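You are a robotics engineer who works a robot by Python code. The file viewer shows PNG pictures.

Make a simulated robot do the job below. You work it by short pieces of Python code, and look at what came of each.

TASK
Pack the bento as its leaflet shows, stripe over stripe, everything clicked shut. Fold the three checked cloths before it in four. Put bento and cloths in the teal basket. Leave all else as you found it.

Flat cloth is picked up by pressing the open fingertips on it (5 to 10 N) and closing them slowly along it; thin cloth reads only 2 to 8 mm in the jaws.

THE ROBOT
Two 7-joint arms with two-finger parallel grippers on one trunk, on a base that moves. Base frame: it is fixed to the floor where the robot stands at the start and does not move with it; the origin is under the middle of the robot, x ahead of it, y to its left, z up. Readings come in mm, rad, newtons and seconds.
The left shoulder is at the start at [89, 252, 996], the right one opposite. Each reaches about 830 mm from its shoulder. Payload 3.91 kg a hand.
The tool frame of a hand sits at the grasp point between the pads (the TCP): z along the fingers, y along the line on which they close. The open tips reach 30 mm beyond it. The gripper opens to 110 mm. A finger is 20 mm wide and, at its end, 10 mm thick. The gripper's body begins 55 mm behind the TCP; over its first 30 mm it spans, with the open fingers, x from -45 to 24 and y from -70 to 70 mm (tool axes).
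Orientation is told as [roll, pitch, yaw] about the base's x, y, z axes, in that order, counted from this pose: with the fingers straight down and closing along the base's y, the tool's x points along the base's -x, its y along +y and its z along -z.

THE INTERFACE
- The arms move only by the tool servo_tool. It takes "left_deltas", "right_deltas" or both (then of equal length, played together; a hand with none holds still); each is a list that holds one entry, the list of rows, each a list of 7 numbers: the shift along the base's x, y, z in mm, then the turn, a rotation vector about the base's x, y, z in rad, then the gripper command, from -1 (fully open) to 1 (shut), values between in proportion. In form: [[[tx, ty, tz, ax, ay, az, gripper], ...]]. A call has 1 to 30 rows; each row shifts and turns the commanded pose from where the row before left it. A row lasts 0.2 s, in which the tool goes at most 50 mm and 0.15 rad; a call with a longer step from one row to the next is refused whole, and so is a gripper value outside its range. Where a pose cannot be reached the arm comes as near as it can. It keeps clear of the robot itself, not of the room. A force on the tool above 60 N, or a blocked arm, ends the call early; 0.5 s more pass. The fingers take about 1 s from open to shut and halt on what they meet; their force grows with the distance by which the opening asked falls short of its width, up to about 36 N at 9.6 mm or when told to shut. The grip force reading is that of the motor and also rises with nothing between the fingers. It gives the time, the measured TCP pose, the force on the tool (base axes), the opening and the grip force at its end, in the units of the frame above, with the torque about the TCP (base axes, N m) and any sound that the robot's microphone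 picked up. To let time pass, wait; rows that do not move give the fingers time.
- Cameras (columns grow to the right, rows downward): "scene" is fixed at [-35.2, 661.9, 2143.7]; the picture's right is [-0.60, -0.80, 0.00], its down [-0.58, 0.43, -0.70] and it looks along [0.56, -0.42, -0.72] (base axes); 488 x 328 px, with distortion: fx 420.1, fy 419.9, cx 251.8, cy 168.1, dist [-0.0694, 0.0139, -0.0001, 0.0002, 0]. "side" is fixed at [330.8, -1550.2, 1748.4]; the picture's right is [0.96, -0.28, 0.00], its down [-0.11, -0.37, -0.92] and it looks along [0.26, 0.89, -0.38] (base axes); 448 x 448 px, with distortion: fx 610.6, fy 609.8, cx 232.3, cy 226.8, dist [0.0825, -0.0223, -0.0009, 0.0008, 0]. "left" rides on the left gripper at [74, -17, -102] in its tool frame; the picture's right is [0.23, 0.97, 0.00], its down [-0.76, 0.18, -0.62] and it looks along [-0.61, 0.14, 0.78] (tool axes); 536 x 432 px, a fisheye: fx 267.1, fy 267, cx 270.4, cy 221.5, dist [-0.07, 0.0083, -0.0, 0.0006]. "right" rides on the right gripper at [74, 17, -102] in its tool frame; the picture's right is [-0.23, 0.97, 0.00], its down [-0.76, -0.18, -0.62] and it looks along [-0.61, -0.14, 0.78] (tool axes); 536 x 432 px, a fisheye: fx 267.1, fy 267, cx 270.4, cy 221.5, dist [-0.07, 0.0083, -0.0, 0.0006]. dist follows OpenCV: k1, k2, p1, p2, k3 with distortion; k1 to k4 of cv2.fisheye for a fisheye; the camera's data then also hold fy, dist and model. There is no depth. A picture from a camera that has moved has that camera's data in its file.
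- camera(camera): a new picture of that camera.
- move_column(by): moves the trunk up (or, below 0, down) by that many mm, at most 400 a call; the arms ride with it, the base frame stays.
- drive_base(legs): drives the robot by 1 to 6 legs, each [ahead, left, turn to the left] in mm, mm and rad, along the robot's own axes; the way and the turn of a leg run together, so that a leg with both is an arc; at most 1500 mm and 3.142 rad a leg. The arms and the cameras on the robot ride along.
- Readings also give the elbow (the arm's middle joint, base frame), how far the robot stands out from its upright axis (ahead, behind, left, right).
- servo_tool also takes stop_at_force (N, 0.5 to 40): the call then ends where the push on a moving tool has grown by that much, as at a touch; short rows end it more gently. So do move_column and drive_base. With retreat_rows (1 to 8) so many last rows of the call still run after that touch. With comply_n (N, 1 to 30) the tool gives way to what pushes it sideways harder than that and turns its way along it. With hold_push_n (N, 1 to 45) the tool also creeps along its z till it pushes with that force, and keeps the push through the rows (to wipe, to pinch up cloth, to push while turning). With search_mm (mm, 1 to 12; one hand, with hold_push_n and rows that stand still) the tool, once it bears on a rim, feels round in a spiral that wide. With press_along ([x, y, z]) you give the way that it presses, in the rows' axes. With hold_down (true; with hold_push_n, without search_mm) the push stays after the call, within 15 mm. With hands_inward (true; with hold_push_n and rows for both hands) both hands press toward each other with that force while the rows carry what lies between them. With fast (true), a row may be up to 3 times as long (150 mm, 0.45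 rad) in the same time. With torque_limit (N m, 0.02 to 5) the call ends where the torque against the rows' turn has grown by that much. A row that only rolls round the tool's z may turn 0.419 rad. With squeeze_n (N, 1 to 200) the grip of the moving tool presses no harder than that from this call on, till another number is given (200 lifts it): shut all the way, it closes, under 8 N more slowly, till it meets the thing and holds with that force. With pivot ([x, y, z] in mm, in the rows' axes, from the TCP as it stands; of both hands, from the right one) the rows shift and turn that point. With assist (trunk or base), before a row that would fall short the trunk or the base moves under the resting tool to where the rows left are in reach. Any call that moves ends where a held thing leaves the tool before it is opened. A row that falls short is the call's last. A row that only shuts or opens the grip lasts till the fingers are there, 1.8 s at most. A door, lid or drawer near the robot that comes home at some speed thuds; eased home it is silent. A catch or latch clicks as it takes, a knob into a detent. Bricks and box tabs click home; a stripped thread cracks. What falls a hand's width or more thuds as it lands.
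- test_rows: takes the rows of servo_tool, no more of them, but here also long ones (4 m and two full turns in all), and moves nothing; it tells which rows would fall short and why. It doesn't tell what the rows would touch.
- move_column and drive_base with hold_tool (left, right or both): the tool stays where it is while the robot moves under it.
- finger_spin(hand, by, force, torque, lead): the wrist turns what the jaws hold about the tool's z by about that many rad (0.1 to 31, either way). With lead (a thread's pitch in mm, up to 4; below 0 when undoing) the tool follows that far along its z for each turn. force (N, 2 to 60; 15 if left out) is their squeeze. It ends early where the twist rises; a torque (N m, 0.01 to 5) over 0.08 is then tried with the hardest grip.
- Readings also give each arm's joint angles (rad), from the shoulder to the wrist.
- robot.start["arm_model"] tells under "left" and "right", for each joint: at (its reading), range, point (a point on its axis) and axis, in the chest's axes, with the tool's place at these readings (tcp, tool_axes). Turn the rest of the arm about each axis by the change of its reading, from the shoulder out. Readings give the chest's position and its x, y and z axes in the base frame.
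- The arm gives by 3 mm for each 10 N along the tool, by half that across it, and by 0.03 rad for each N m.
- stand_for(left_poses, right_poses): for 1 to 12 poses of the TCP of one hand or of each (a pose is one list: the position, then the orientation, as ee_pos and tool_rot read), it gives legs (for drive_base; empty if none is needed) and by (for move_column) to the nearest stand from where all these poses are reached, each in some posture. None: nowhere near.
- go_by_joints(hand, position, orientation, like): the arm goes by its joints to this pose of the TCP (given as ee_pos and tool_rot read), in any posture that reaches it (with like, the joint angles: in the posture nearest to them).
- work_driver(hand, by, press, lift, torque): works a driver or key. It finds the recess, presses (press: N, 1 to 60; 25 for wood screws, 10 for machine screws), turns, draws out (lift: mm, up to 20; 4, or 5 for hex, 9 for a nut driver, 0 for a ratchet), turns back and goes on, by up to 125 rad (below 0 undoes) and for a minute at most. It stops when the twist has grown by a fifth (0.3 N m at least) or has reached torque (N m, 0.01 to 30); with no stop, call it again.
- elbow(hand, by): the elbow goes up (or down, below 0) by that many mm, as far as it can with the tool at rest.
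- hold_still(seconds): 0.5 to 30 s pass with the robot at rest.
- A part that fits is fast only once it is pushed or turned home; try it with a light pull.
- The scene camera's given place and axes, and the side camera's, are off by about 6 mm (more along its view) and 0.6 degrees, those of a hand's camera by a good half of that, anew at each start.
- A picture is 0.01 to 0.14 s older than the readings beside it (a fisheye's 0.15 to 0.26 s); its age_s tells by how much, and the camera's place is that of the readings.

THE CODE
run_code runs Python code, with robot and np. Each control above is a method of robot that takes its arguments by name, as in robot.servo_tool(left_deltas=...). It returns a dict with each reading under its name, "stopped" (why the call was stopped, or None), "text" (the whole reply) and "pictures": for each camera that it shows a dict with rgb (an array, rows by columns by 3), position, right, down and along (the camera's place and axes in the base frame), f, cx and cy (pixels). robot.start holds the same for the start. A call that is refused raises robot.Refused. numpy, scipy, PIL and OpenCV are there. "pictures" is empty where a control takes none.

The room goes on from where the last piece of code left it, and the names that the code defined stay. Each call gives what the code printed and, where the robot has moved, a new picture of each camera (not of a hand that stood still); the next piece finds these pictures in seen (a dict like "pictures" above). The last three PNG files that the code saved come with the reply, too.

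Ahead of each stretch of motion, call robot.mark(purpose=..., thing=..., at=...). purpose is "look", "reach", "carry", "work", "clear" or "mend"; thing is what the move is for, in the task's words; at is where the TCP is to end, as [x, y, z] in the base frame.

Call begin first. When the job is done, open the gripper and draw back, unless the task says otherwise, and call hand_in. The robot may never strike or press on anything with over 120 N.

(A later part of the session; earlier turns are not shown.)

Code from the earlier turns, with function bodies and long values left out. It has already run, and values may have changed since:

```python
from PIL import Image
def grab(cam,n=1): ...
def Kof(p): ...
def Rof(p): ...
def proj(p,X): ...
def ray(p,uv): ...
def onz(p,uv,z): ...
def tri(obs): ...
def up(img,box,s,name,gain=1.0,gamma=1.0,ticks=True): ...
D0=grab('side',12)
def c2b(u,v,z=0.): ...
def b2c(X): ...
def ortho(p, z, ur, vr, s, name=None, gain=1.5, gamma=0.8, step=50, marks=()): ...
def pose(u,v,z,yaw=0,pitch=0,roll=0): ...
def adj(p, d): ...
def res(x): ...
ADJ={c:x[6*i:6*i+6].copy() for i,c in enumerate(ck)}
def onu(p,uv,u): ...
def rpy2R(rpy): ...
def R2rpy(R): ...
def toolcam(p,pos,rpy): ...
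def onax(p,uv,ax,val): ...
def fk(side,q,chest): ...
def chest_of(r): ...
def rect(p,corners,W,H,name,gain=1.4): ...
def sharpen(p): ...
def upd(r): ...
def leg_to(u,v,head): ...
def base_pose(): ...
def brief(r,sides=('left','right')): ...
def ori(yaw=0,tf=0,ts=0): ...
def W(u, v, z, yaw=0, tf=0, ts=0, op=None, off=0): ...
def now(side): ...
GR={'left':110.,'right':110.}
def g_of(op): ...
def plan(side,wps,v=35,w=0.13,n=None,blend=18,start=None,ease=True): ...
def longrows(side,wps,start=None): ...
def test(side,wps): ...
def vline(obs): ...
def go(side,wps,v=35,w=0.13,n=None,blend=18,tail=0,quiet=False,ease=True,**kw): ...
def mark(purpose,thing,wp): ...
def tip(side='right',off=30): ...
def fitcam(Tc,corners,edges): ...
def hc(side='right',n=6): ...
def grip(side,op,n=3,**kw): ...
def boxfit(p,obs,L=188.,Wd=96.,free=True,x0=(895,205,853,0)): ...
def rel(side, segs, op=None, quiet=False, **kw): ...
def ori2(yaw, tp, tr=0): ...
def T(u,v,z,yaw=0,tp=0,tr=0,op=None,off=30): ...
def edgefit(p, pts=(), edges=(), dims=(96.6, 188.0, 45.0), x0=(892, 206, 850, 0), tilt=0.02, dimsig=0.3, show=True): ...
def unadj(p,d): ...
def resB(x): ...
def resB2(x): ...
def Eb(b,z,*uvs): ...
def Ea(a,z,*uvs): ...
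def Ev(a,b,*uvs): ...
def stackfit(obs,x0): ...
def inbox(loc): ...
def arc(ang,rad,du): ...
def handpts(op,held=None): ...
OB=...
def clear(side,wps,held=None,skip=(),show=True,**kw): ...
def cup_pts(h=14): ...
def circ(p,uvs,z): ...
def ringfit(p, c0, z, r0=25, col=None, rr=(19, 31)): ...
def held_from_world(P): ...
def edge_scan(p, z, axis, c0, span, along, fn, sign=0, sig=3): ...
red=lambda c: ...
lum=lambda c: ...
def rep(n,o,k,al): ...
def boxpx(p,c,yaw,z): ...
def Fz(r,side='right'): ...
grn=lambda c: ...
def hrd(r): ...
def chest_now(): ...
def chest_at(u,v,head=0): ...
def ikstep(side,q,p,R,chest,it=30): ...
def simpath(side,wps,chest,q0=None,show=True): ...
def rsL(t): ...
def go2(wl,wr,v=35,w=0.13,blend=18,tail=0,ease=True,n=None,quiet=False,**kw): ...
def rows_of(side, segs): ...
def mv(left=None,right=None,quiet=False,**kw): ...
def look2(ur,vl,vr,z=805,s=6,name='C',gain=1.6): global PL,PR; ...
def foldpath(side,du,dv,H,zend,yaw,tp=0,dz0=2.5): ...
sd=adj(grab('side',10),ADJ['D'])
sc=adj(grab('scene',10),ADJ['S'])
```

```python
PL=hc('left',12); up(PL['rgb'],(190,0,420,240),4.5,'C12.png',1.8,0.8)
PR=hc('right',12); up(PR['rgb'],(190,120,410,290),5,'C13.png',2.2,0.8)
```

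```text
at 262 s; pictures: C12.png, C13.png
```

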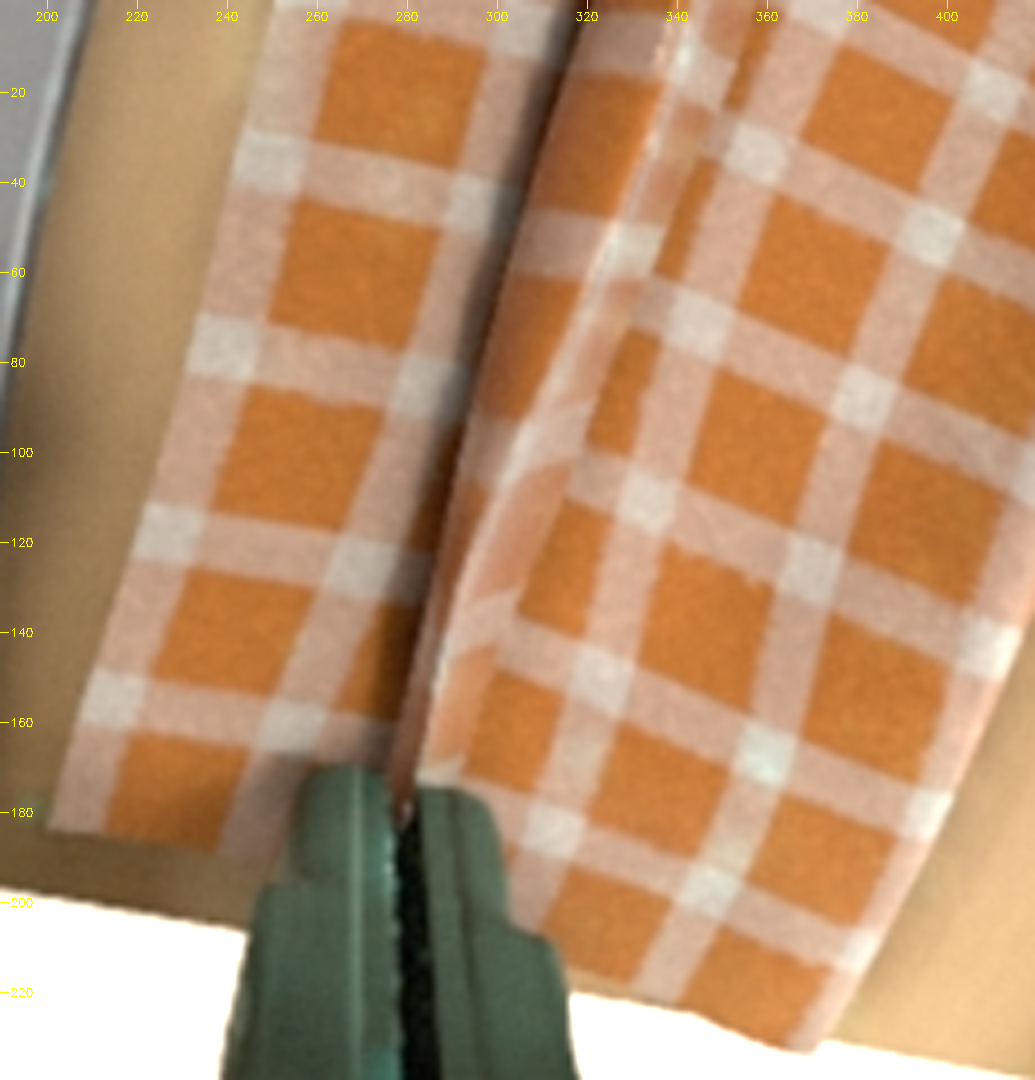

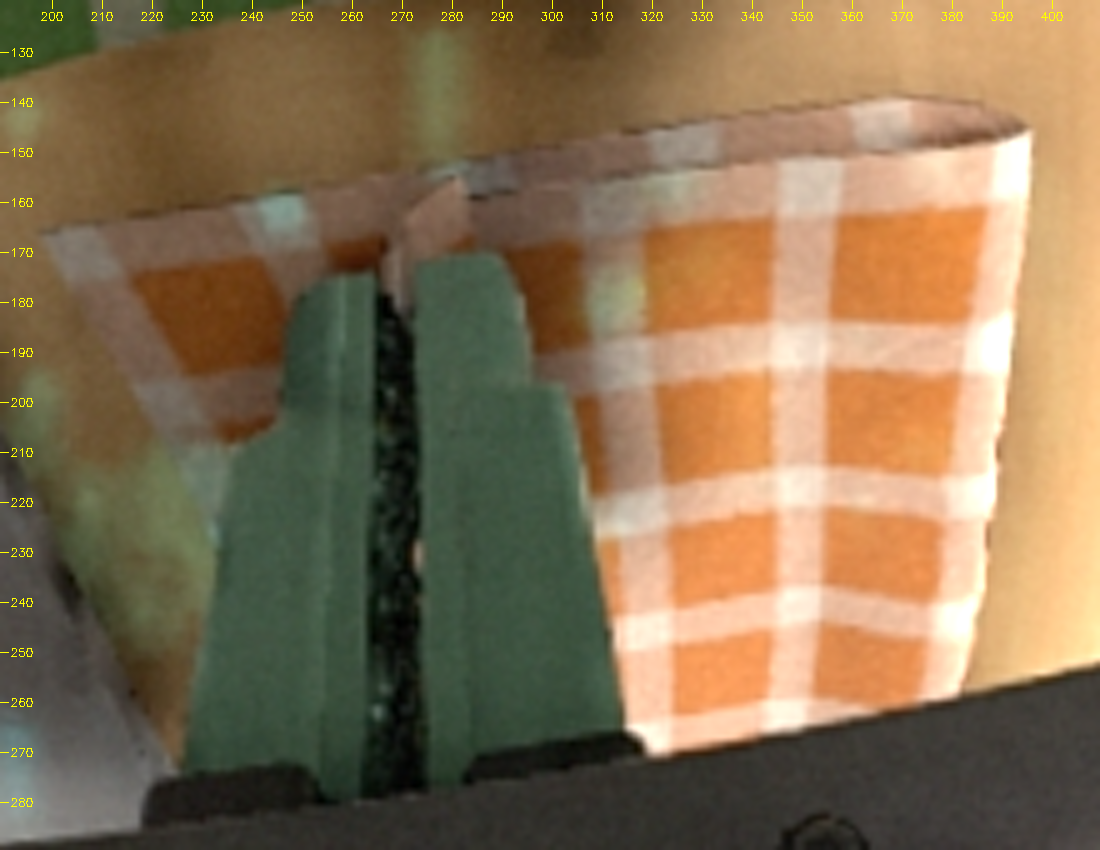

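```python
mark('clear','orange checked cloth',T(720,86,812,90,0))
GR['left']=GR['right']=3
r=mv([(2,-1,-4,1,3),(22,0,0,5,44),(0,0,0,2,44)],[(1,-1,-4,1,3),(22,0,0,5,44),(0,0,0,2,44)])
PL=hc('left',8); up(PL['rgb'],(190,0,420,240),4.5,'C14.png',1.8,0.8)
PR=hc('right',8); up(PR['rgb'],(190,120,410,290),5,'C15.png',2.2,0.8)
```

```text
t 263.2 None []
   left tip [722.6 299.3 814.2] F [-0.1  0.   0.1] T [0.0, 0.0, -0.01] open 43.7 gf 0.0
   right tip [716.3  84.7 809.5] F [ 0.   0.1 -0.1] T [-0.03, 0.01, 0.01] open 43.7 gf 0.1
at 263 s; pictures: scene, right, left, side, C14.png, C15.png
```

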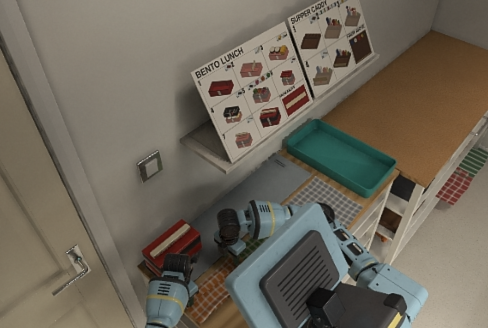

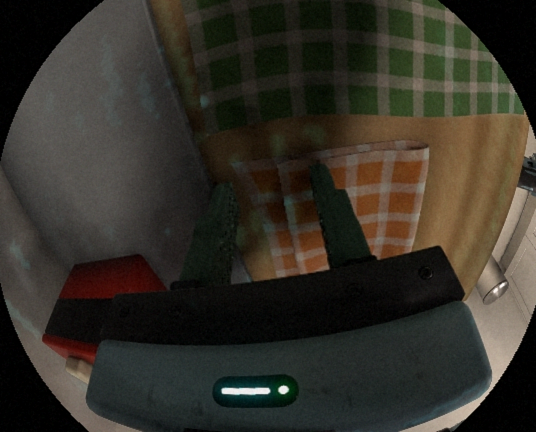

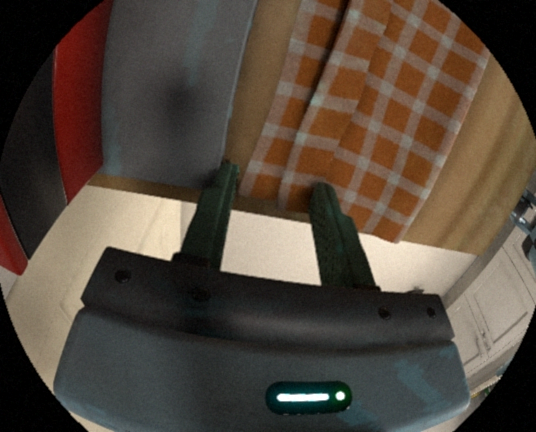

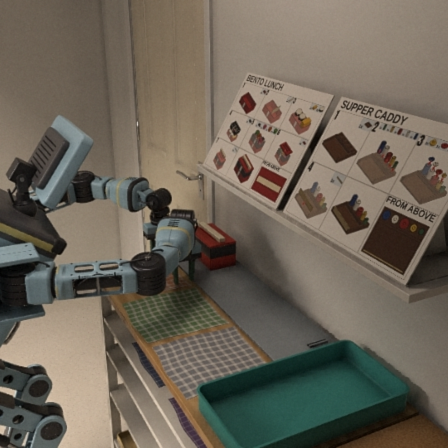

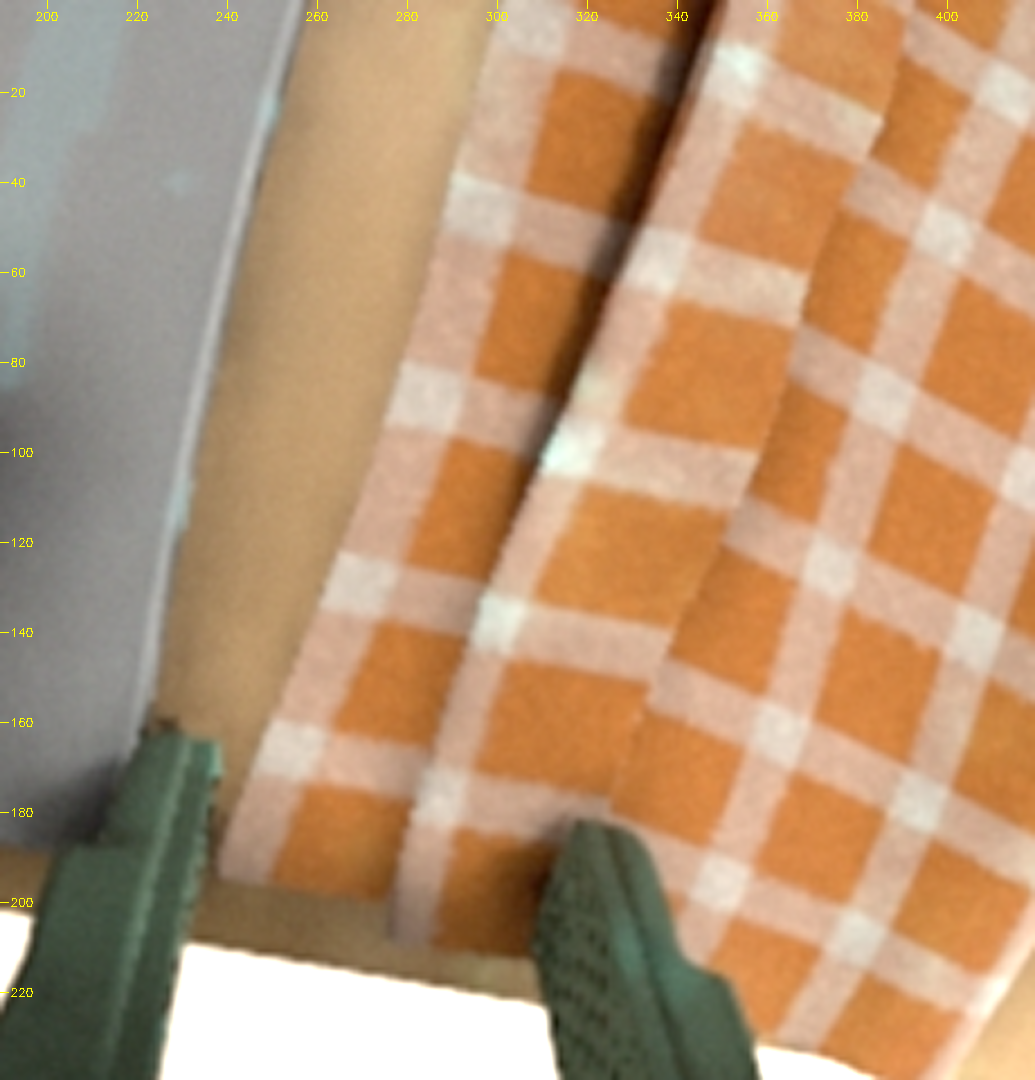

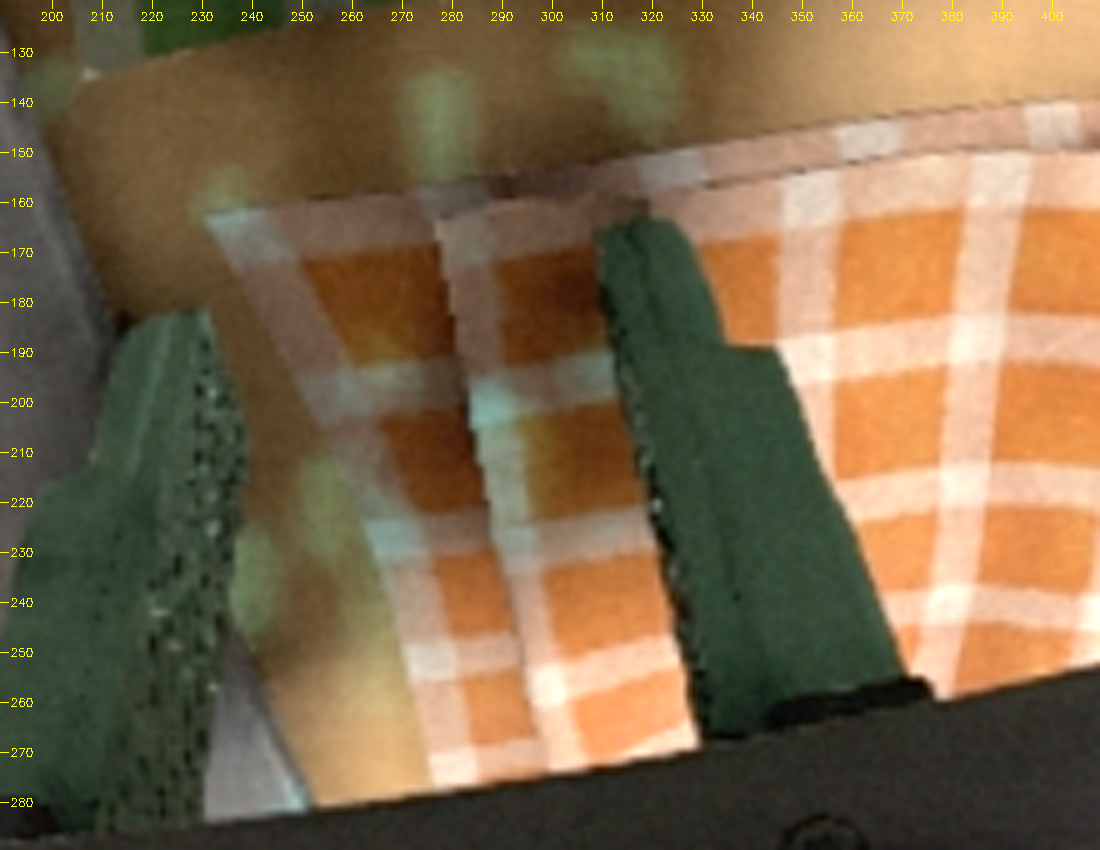

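```python
mark('work','orange checked cloth',T(752,85,807,90,0))
r=mv([(0,0,-2.5,1,44),(34,0,0,6,34),(3,0,8,1,34),(0,0,0,2,34)],[(0,0,-2.5,1,44),(34,0,0,6,34),(3,0,8,1,34),(0,0,0,2,34)])
look2((600,780),(200,345),(45,190),805,3.7,'C16.png')
up(PL['rgb'],(220,0,480,240),4,'C17.png',1.8,0.8)
up(PR['rgb'],(230,110,480,290),4.2,'C18.png',2.2,0.8)
```

```text
t 265.3 None []
   left tip [748.7 297.  818.3] F [-25.8  -0.7  -1.9] T [-0.01, 0.8, 0.09] open 32.5 gf 0.1
   right tip [746.7  81.6 812.7] F [-14.3  -6.8  -4.5] T [-0.13, 0.57, -0.16] open 32.0 gf 0.0
at 265 s; pictures: scene, right, left, side, C16.png, C17.png, C18.png
```

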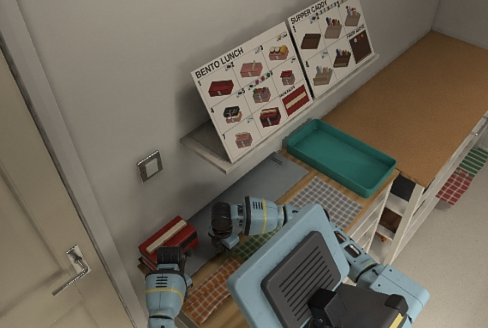

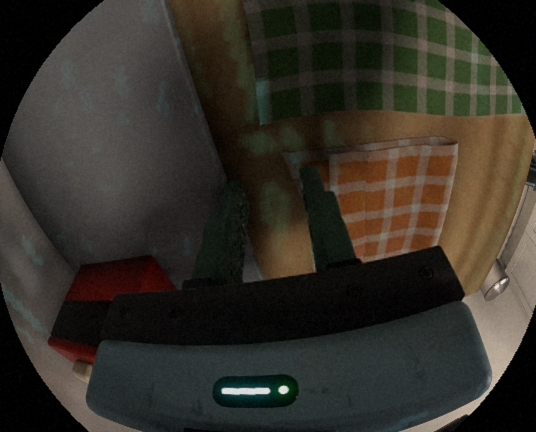

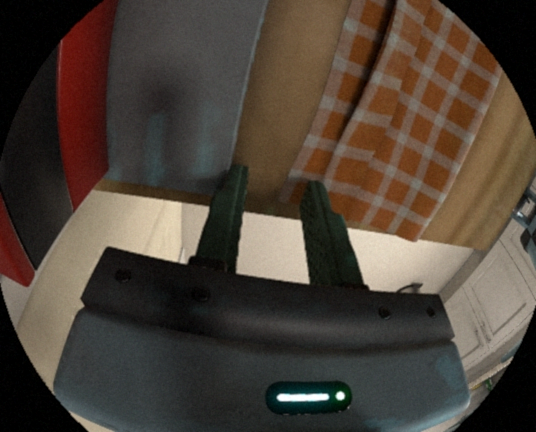

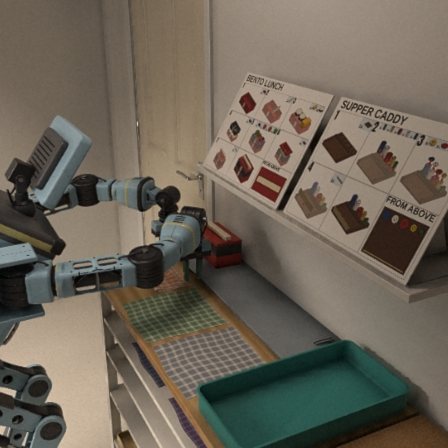

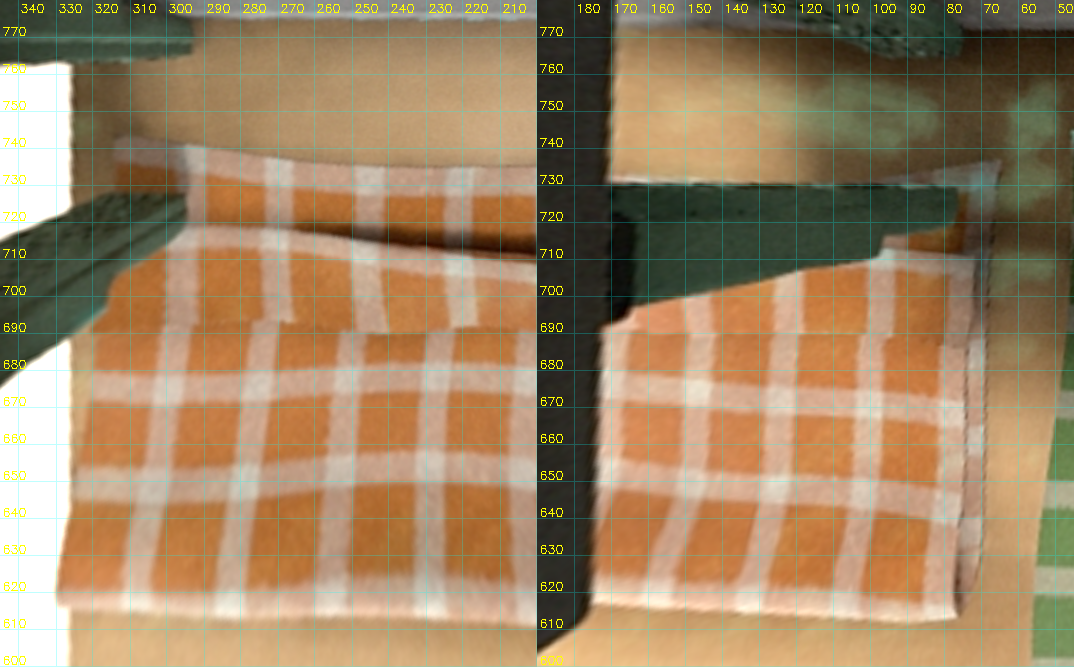

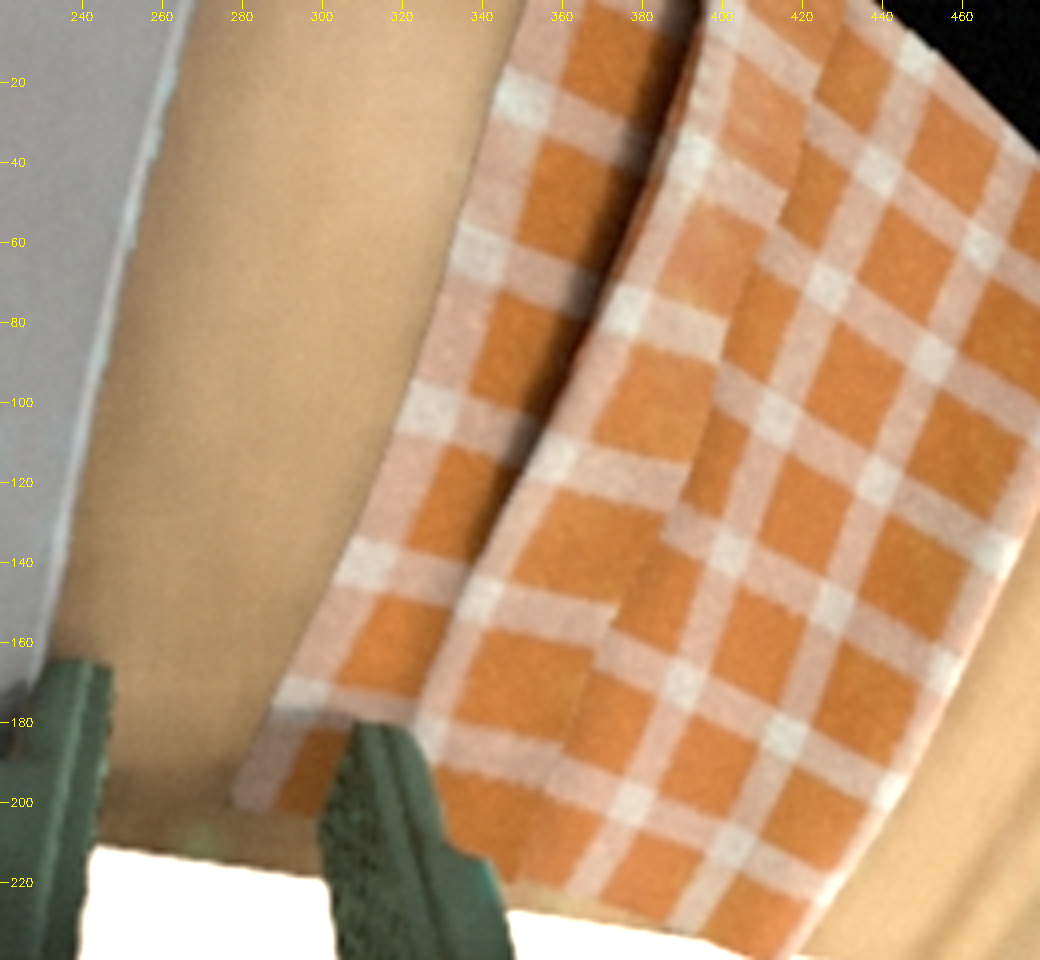

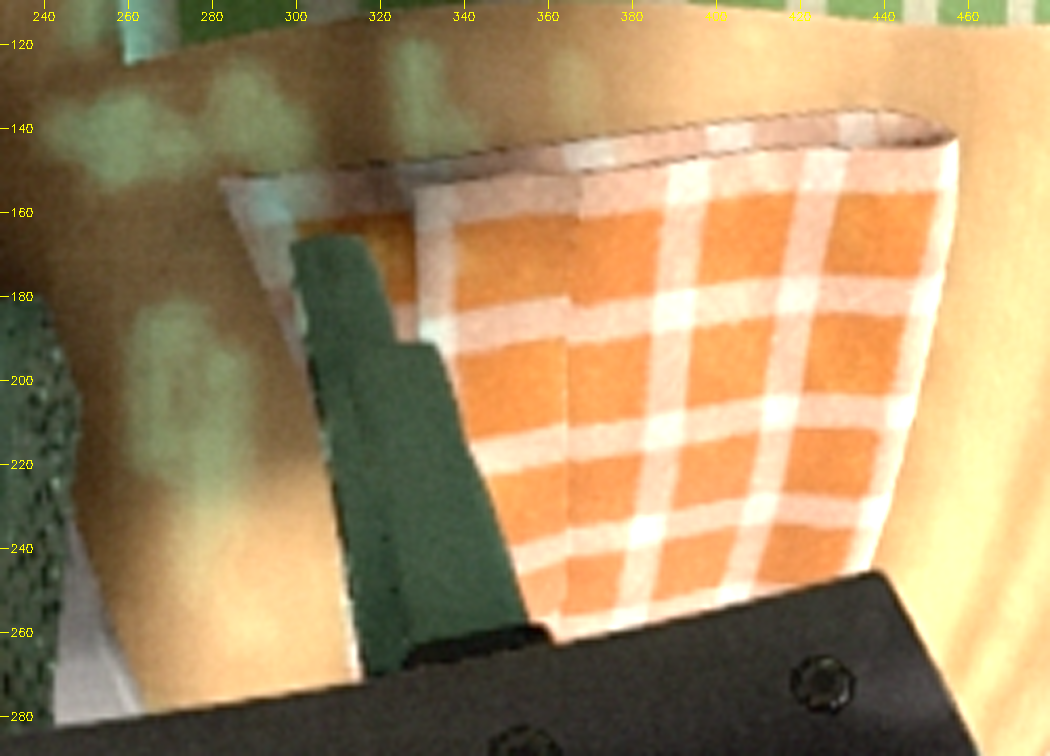

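```python
mark('mend','grey board',T(738,84,822,90,0))
r=mv([(-3,0,-4,1,34),(-3,0,-3.5,1,34),(-12,0,0,2,34),(-2,0,11,1,34),(0,0,0,2,34)],[(-1,0,-4,1,34),(-2,0,-3.5,1,34),(-12,0,0,2,34),(-2,0,11,1,34),(0,0,0,2,34)])
look2((600,800),(200,345),(0,145),805,3.7,'C19.png')
sd=adj(grab('side',10),ADJ['D']); sc=adj(grab('scene',10),ADJ['S'])
a=ortho(sd,808,(700,1000),(-520,360),1.2,None,1.3,0.8,step=50); b=ortho(D0 if 'fy' in D0 else sd,808,(700,1000),(-520,360),1.2,None,1.3,0.8,step=50)
c=ortho(sc,808,(700,1000),(-520,360),1.2,None,1.3,0.8,step=50)
Image.fromarray(np.vstack([a,c])).save('C20.png')
for k in('D0','DA','D1','Dn','S0','SA','S1','Sn'): print(k,np.round(globals()[k]['position'],1))
print(np.round(sd['position'],1),np.round(sc['position'],1))
```

```text
t 266.8 None []
   left tip [739.5 299.7 823.7] F [-0.  -0.2 -0.2] T [0.02, -0.0, -0.01] open 33.0 gf 0.1
   right tip [736.7  84.5 818.8] F [ 0.1  0.2 -0.1] T [-0.03, 0.02, 0.01] open 34.1 gf 0.1
D0 [  330.8 -1550.2  1748.4]
DA [  331.7 -1551.9  1749.9]
D1 [  331.7 -1551.9  1749.9]
Dn [  331.7 -1551.9  1749.9]
S0 [ -35.2  661.9 2143.7]
SA [ -31.1  659.3 2138.3]
S1 [ -31.1  659.3 2138.3]
Sn [ -31.1  659.3 2138.3]
[  331.7 -1551.9  1749.9] [ -31.1  659.3 2138.3]
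at 267 s; pictures: scene, right, left, side, C19.png, C20.png
```

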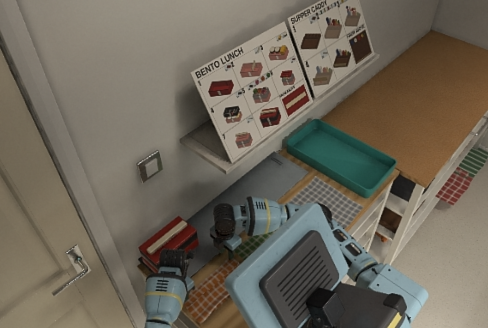

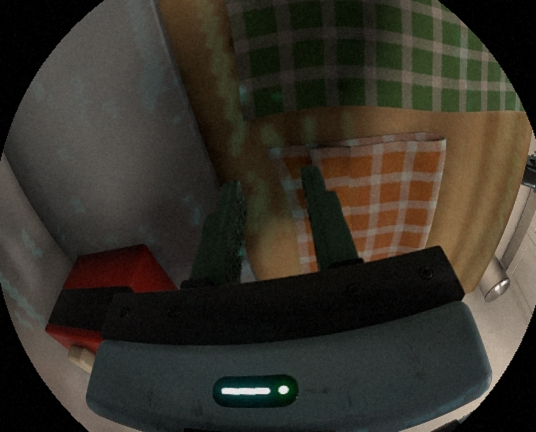

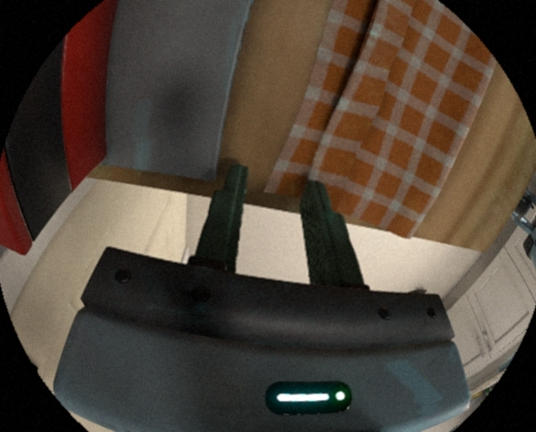

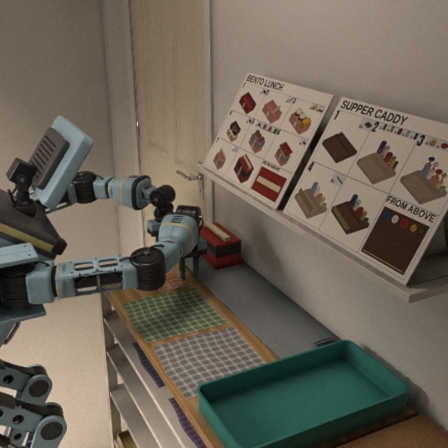

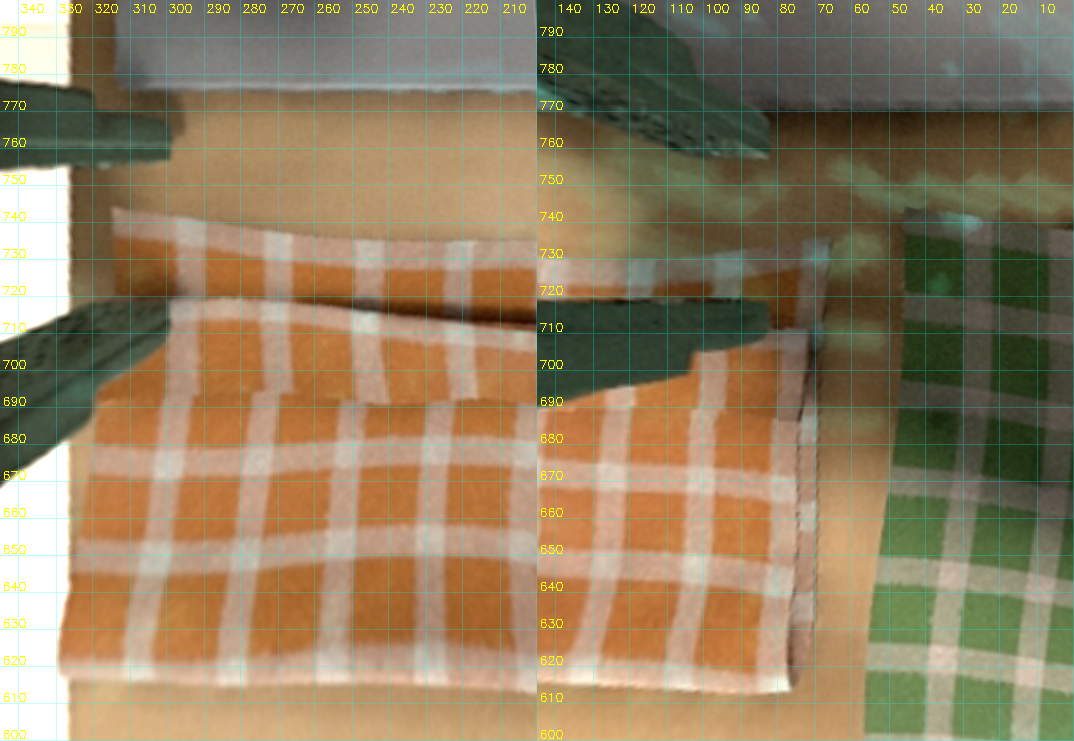

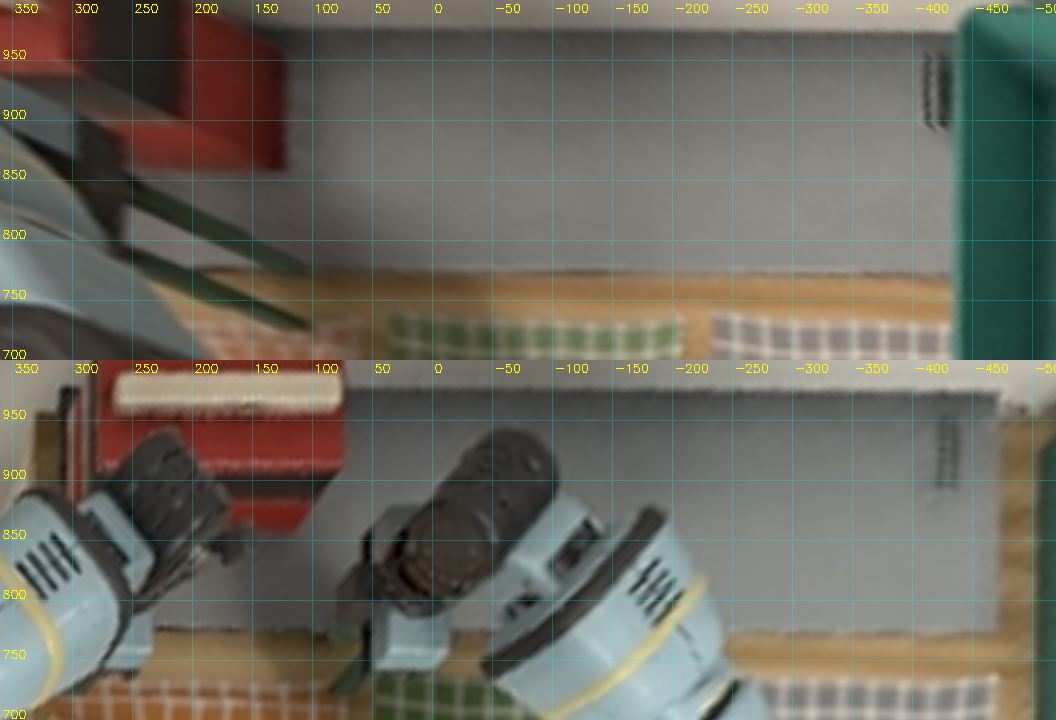

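```python
OB['mat']=(770,975,-470,313,700,812); OB['bento']=(851,952,116,306,800,902); OB['ribs']=(883,920,125,298,900,917)
mark('work','orange checked cloth',T(712,100,803,90,0))
go2([T(700,283,822,90,0,op=18),T(688,280,815,90,0,op=14)],[T(697,97,818,90,0,op=18),T(685,100,811,90,0,op=14)],v=20,blend=6,quiet=True)
r=mv([(0,0,-9,4,None)],[(0,0,-9,4,None)],stop_at_force=2)
r=mv([(0,0,0,3,None)],[(0,0,0,3,None)],hold_push_n=3)
look2((640,770),(220,335),(55,170),805,4.6,'C21.png')
```

```text
t 269.7 stopped in row 4 (left hand): the force on the tool changed by as much as was asked; the commanded pose now lies on the row's line, as far along as the tool got []
   left tip [688.  279.7 807.9] F [ 0.1 -0.1  1. ] T [0.03, 0.0, 0.0] open 15.1 gf 0.2
   right tip [684.2 100.  803.4] F [-0.2  0.2 -0.1] T [-0.04, -0.02, 0.01] open 15.1 gf 0.1
t 271.1 None []
   left tip [687.7 279.6 807.4] F [-0.2  0.1  4.5] T [0.01, -0.05, 0.01] open 14.0 gf 0.1
   right tip [684.6  99.8 801.4] F [0.6 0.1 3.6] T [-0.03, -0.08, 0.01] open 12.2 gf 0.4
at 271 s; pictures: scene, right, left, side, C21.png
```

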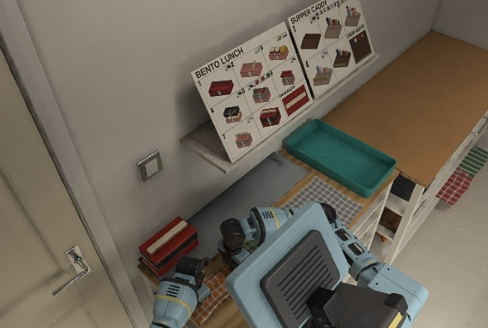

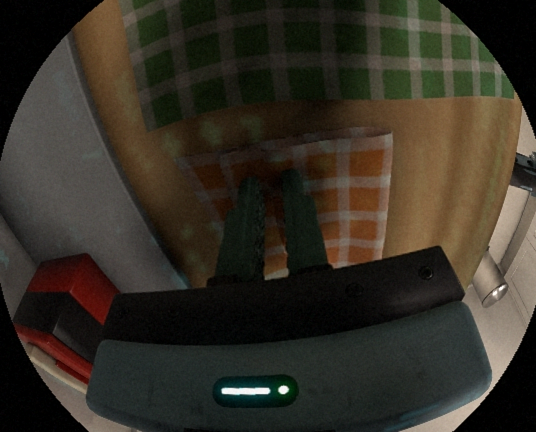

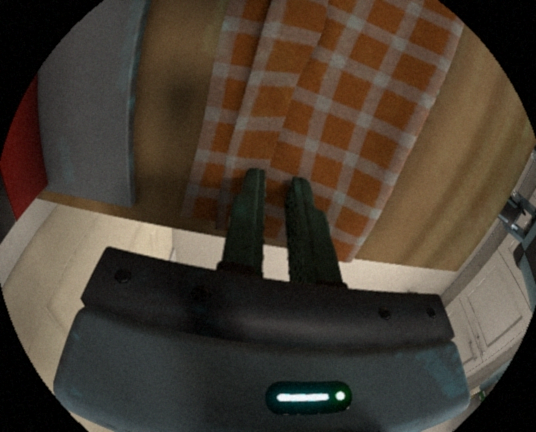

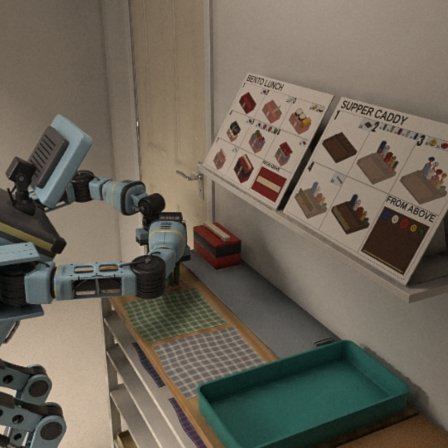

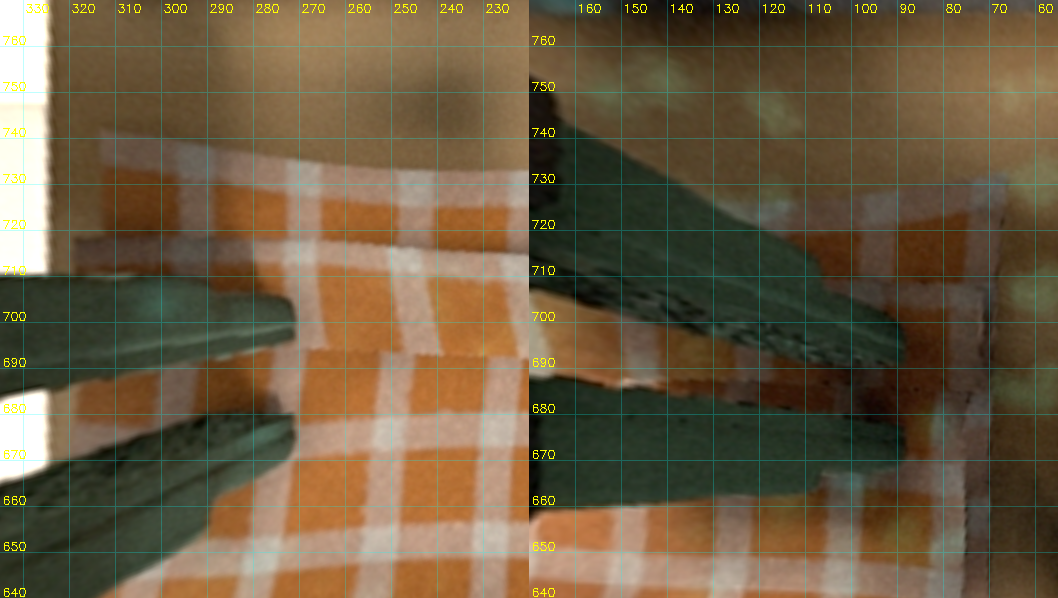

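```python
r=mv([(9,0,0,4,32),(0,0,0,2,32)],[(9,0,0,4,32),(0,0,0,2,32)],hold_push_n=3)
look2((600,770),(200,335),(55,190),805,4,'C22.png')
```

```text
t 272.5 None []
   left tip [696.9 279.3 807.2] F [-1.7  0.   4.3] T [-0.04, -0.05, -0.01] open 31.5 gf 0.2
   right tip [693.   99.6 801.5] F [-1.1  0.3  2.7] T [-0.01, -0.06, 0.01] open 31.5 gf 0.0
at 273 s; pictures: scene, right, left, side, C22.png
```

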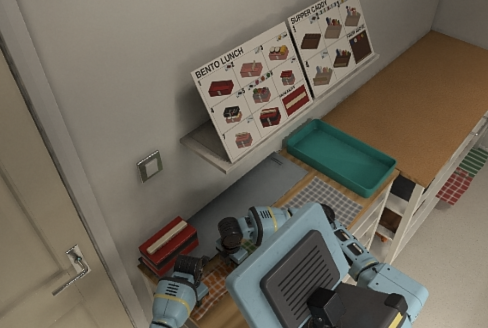

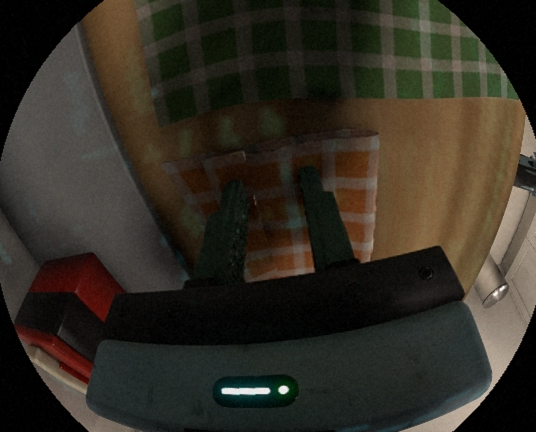

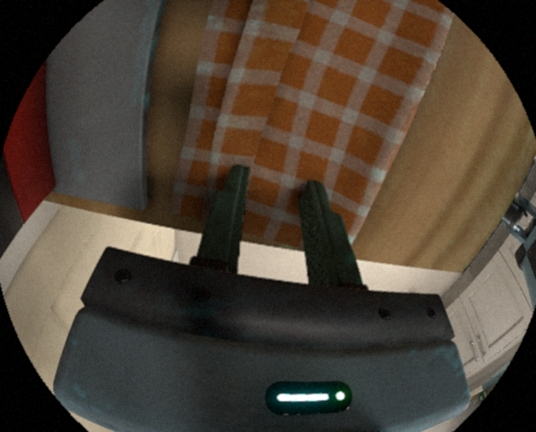

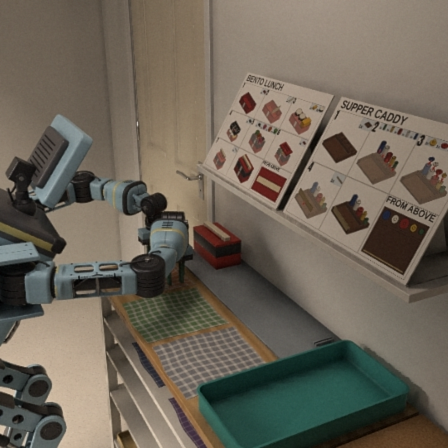

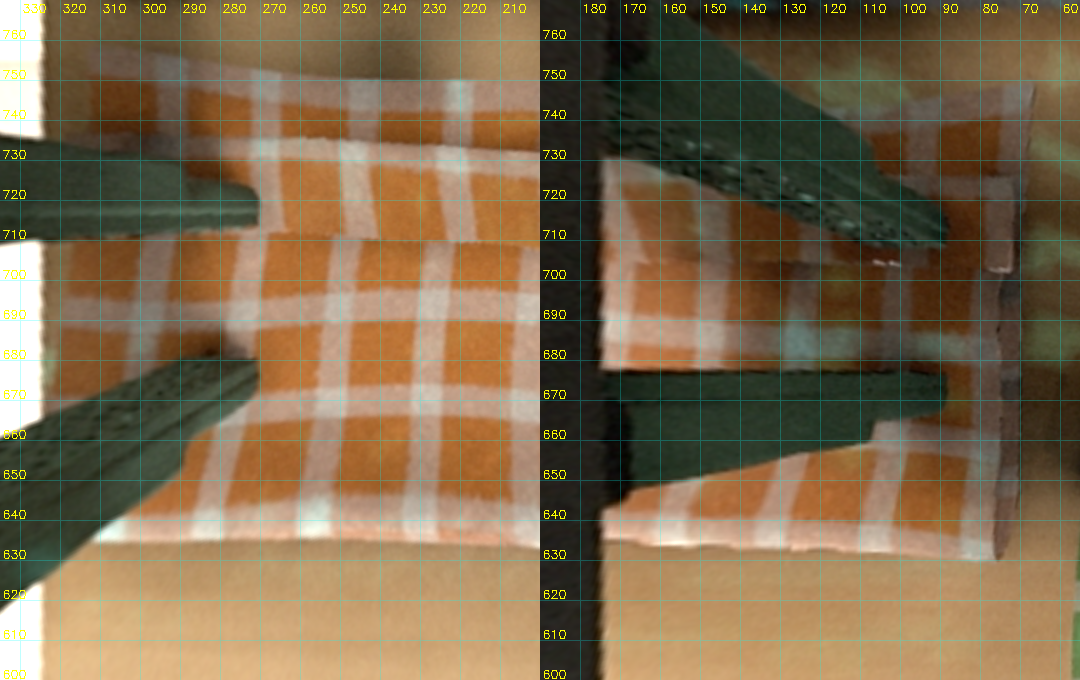

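```python
mark('mend','orange checked cloth',T(668,100,802,90,0))
r=mv([(-25.5,0,0,5,46.5)],[(-25.5,0,0,5,46.5)],hold_push_n=3,quiet=True)
r=mv([(-1,0,-0.8,2,None,(0,-1.8,0)),(0,0,0,3,None)],[(-1,0,-0.8,2,None,(0,-1.8,0)),(0,0,0,3,None)],hold_push_n=10)
def ftmean(n=12):
    F={s:[] for s in('left','right')}
    for i in range(n):
        q=robot.camera(camera='scene')
        for s in F:
            if s+'_force' in q: F[s].append(np.r_[b2c(q[s+'_force']),b2c(q[s+'_ft_torque'])])
    return {s:np.round(np.mean(F[s],0),3).tolist() if F[s] else None for s in F}
print(ftmean()); brief(r)
look2((600,770),(200,335),(55,190),805,4,'C23.png')
```

```text
t 275.2 None []
   left tip [672.3 279.4 806.8] F [ 1.7  0.7 10.4] T [0.04, 0.15, -0.02] open 46.8 gf 0.0
   right tip [668.8  99.4 800.9] F [1.3 0.3 9.8] T [-0.09, 0.14, 0.02] open 46.5 gf 0.0
{'left': None, 'right': None}
t 275.2 stopped: None
  left uvz [671.5 279.5 836.8] rpy_c [-1.5  0.1 90.2] F_uvz [ 1.7  0.7 10.4] T [0.04, 0.15, -0.02] open 46.8 gf 0.0 q [2.35, 0.39, -1.69, 1.56, -1.45, 1.5, -0.4] elb [ 518.2  549.7 1040.9]
  right uvz [668.   99.5 830.9] rpy_c [-1.5  0.2 90.1] F_uvz [1.3 0.3 9.8] T [-0.09, 0.14, 0.02] open 46.5 gf 0.0 q [2.13, 0.43, -1.41, 1.59, 1.49, -1.7, -0.43] elb [ 510.6 -164.6  981.9]
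  | left joints allow a turn about the tool's z of: [2.618, -3.665] | right joints allow a turn about the tool's z of: [3.491, -2.443] | stops so far: 1
at 275 s; pictures: scene, right, left, side, C23.png
```

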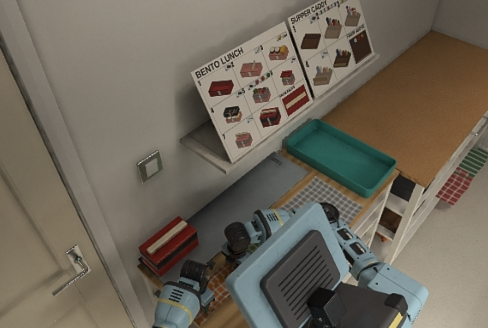

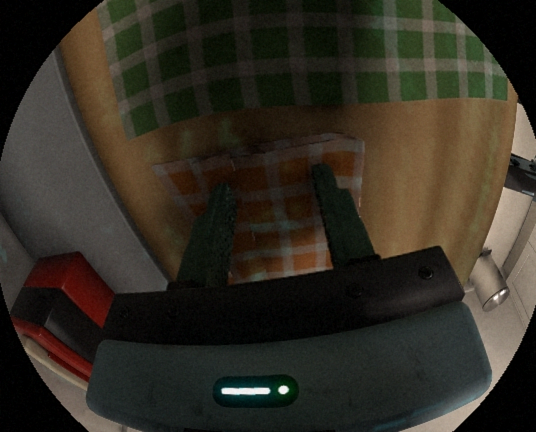

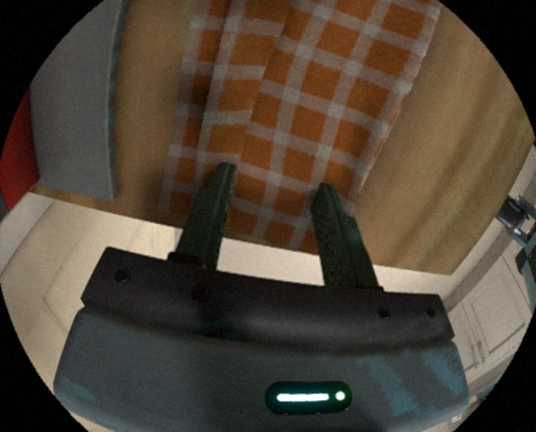

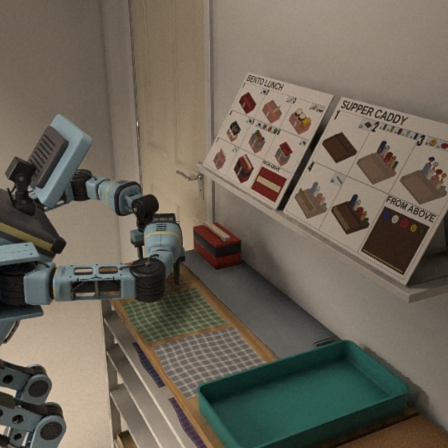

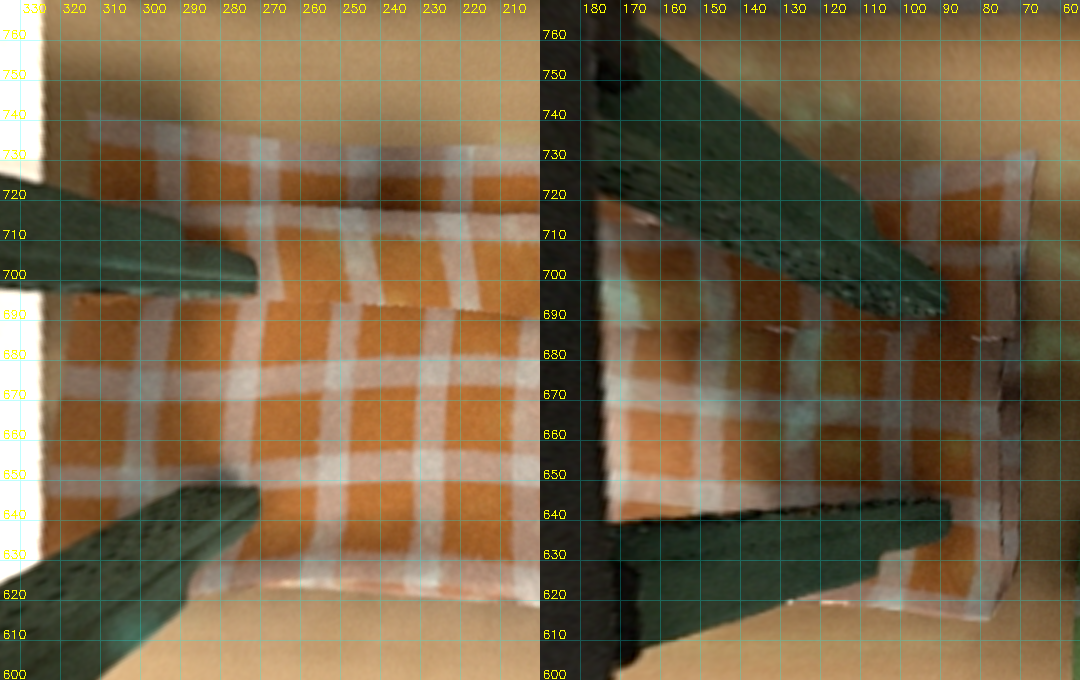

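```python
mark('work','orange checked cloth',T(694,100,802,90,0))
r=mv([(12.3,0,0,6,70.5,(0,0.55,0)),(0,0,0,2,None)],[(12.3,0,0,6,70.5,(0,0.55,0)),(0,0,0,2,None)],hold_push_n=10)
look2((600,770),(200,335),(55,190),805,4,'C24.png')
```

```text
t 277.0 None []
   left tip [681.1 279.1 806.4] F [-2.7  0.3  9.6] T [-0.03, 0.27, 0.01] open 71.0 gf 0.4
   right tip [677.2  99.9 800.2] F [-3.6  0.   9.9] T [-0.08, 0.45, -0.01] open 71.0 gf 1.5
at 277 s; pictures: scene, right, left, side, C24.png
```

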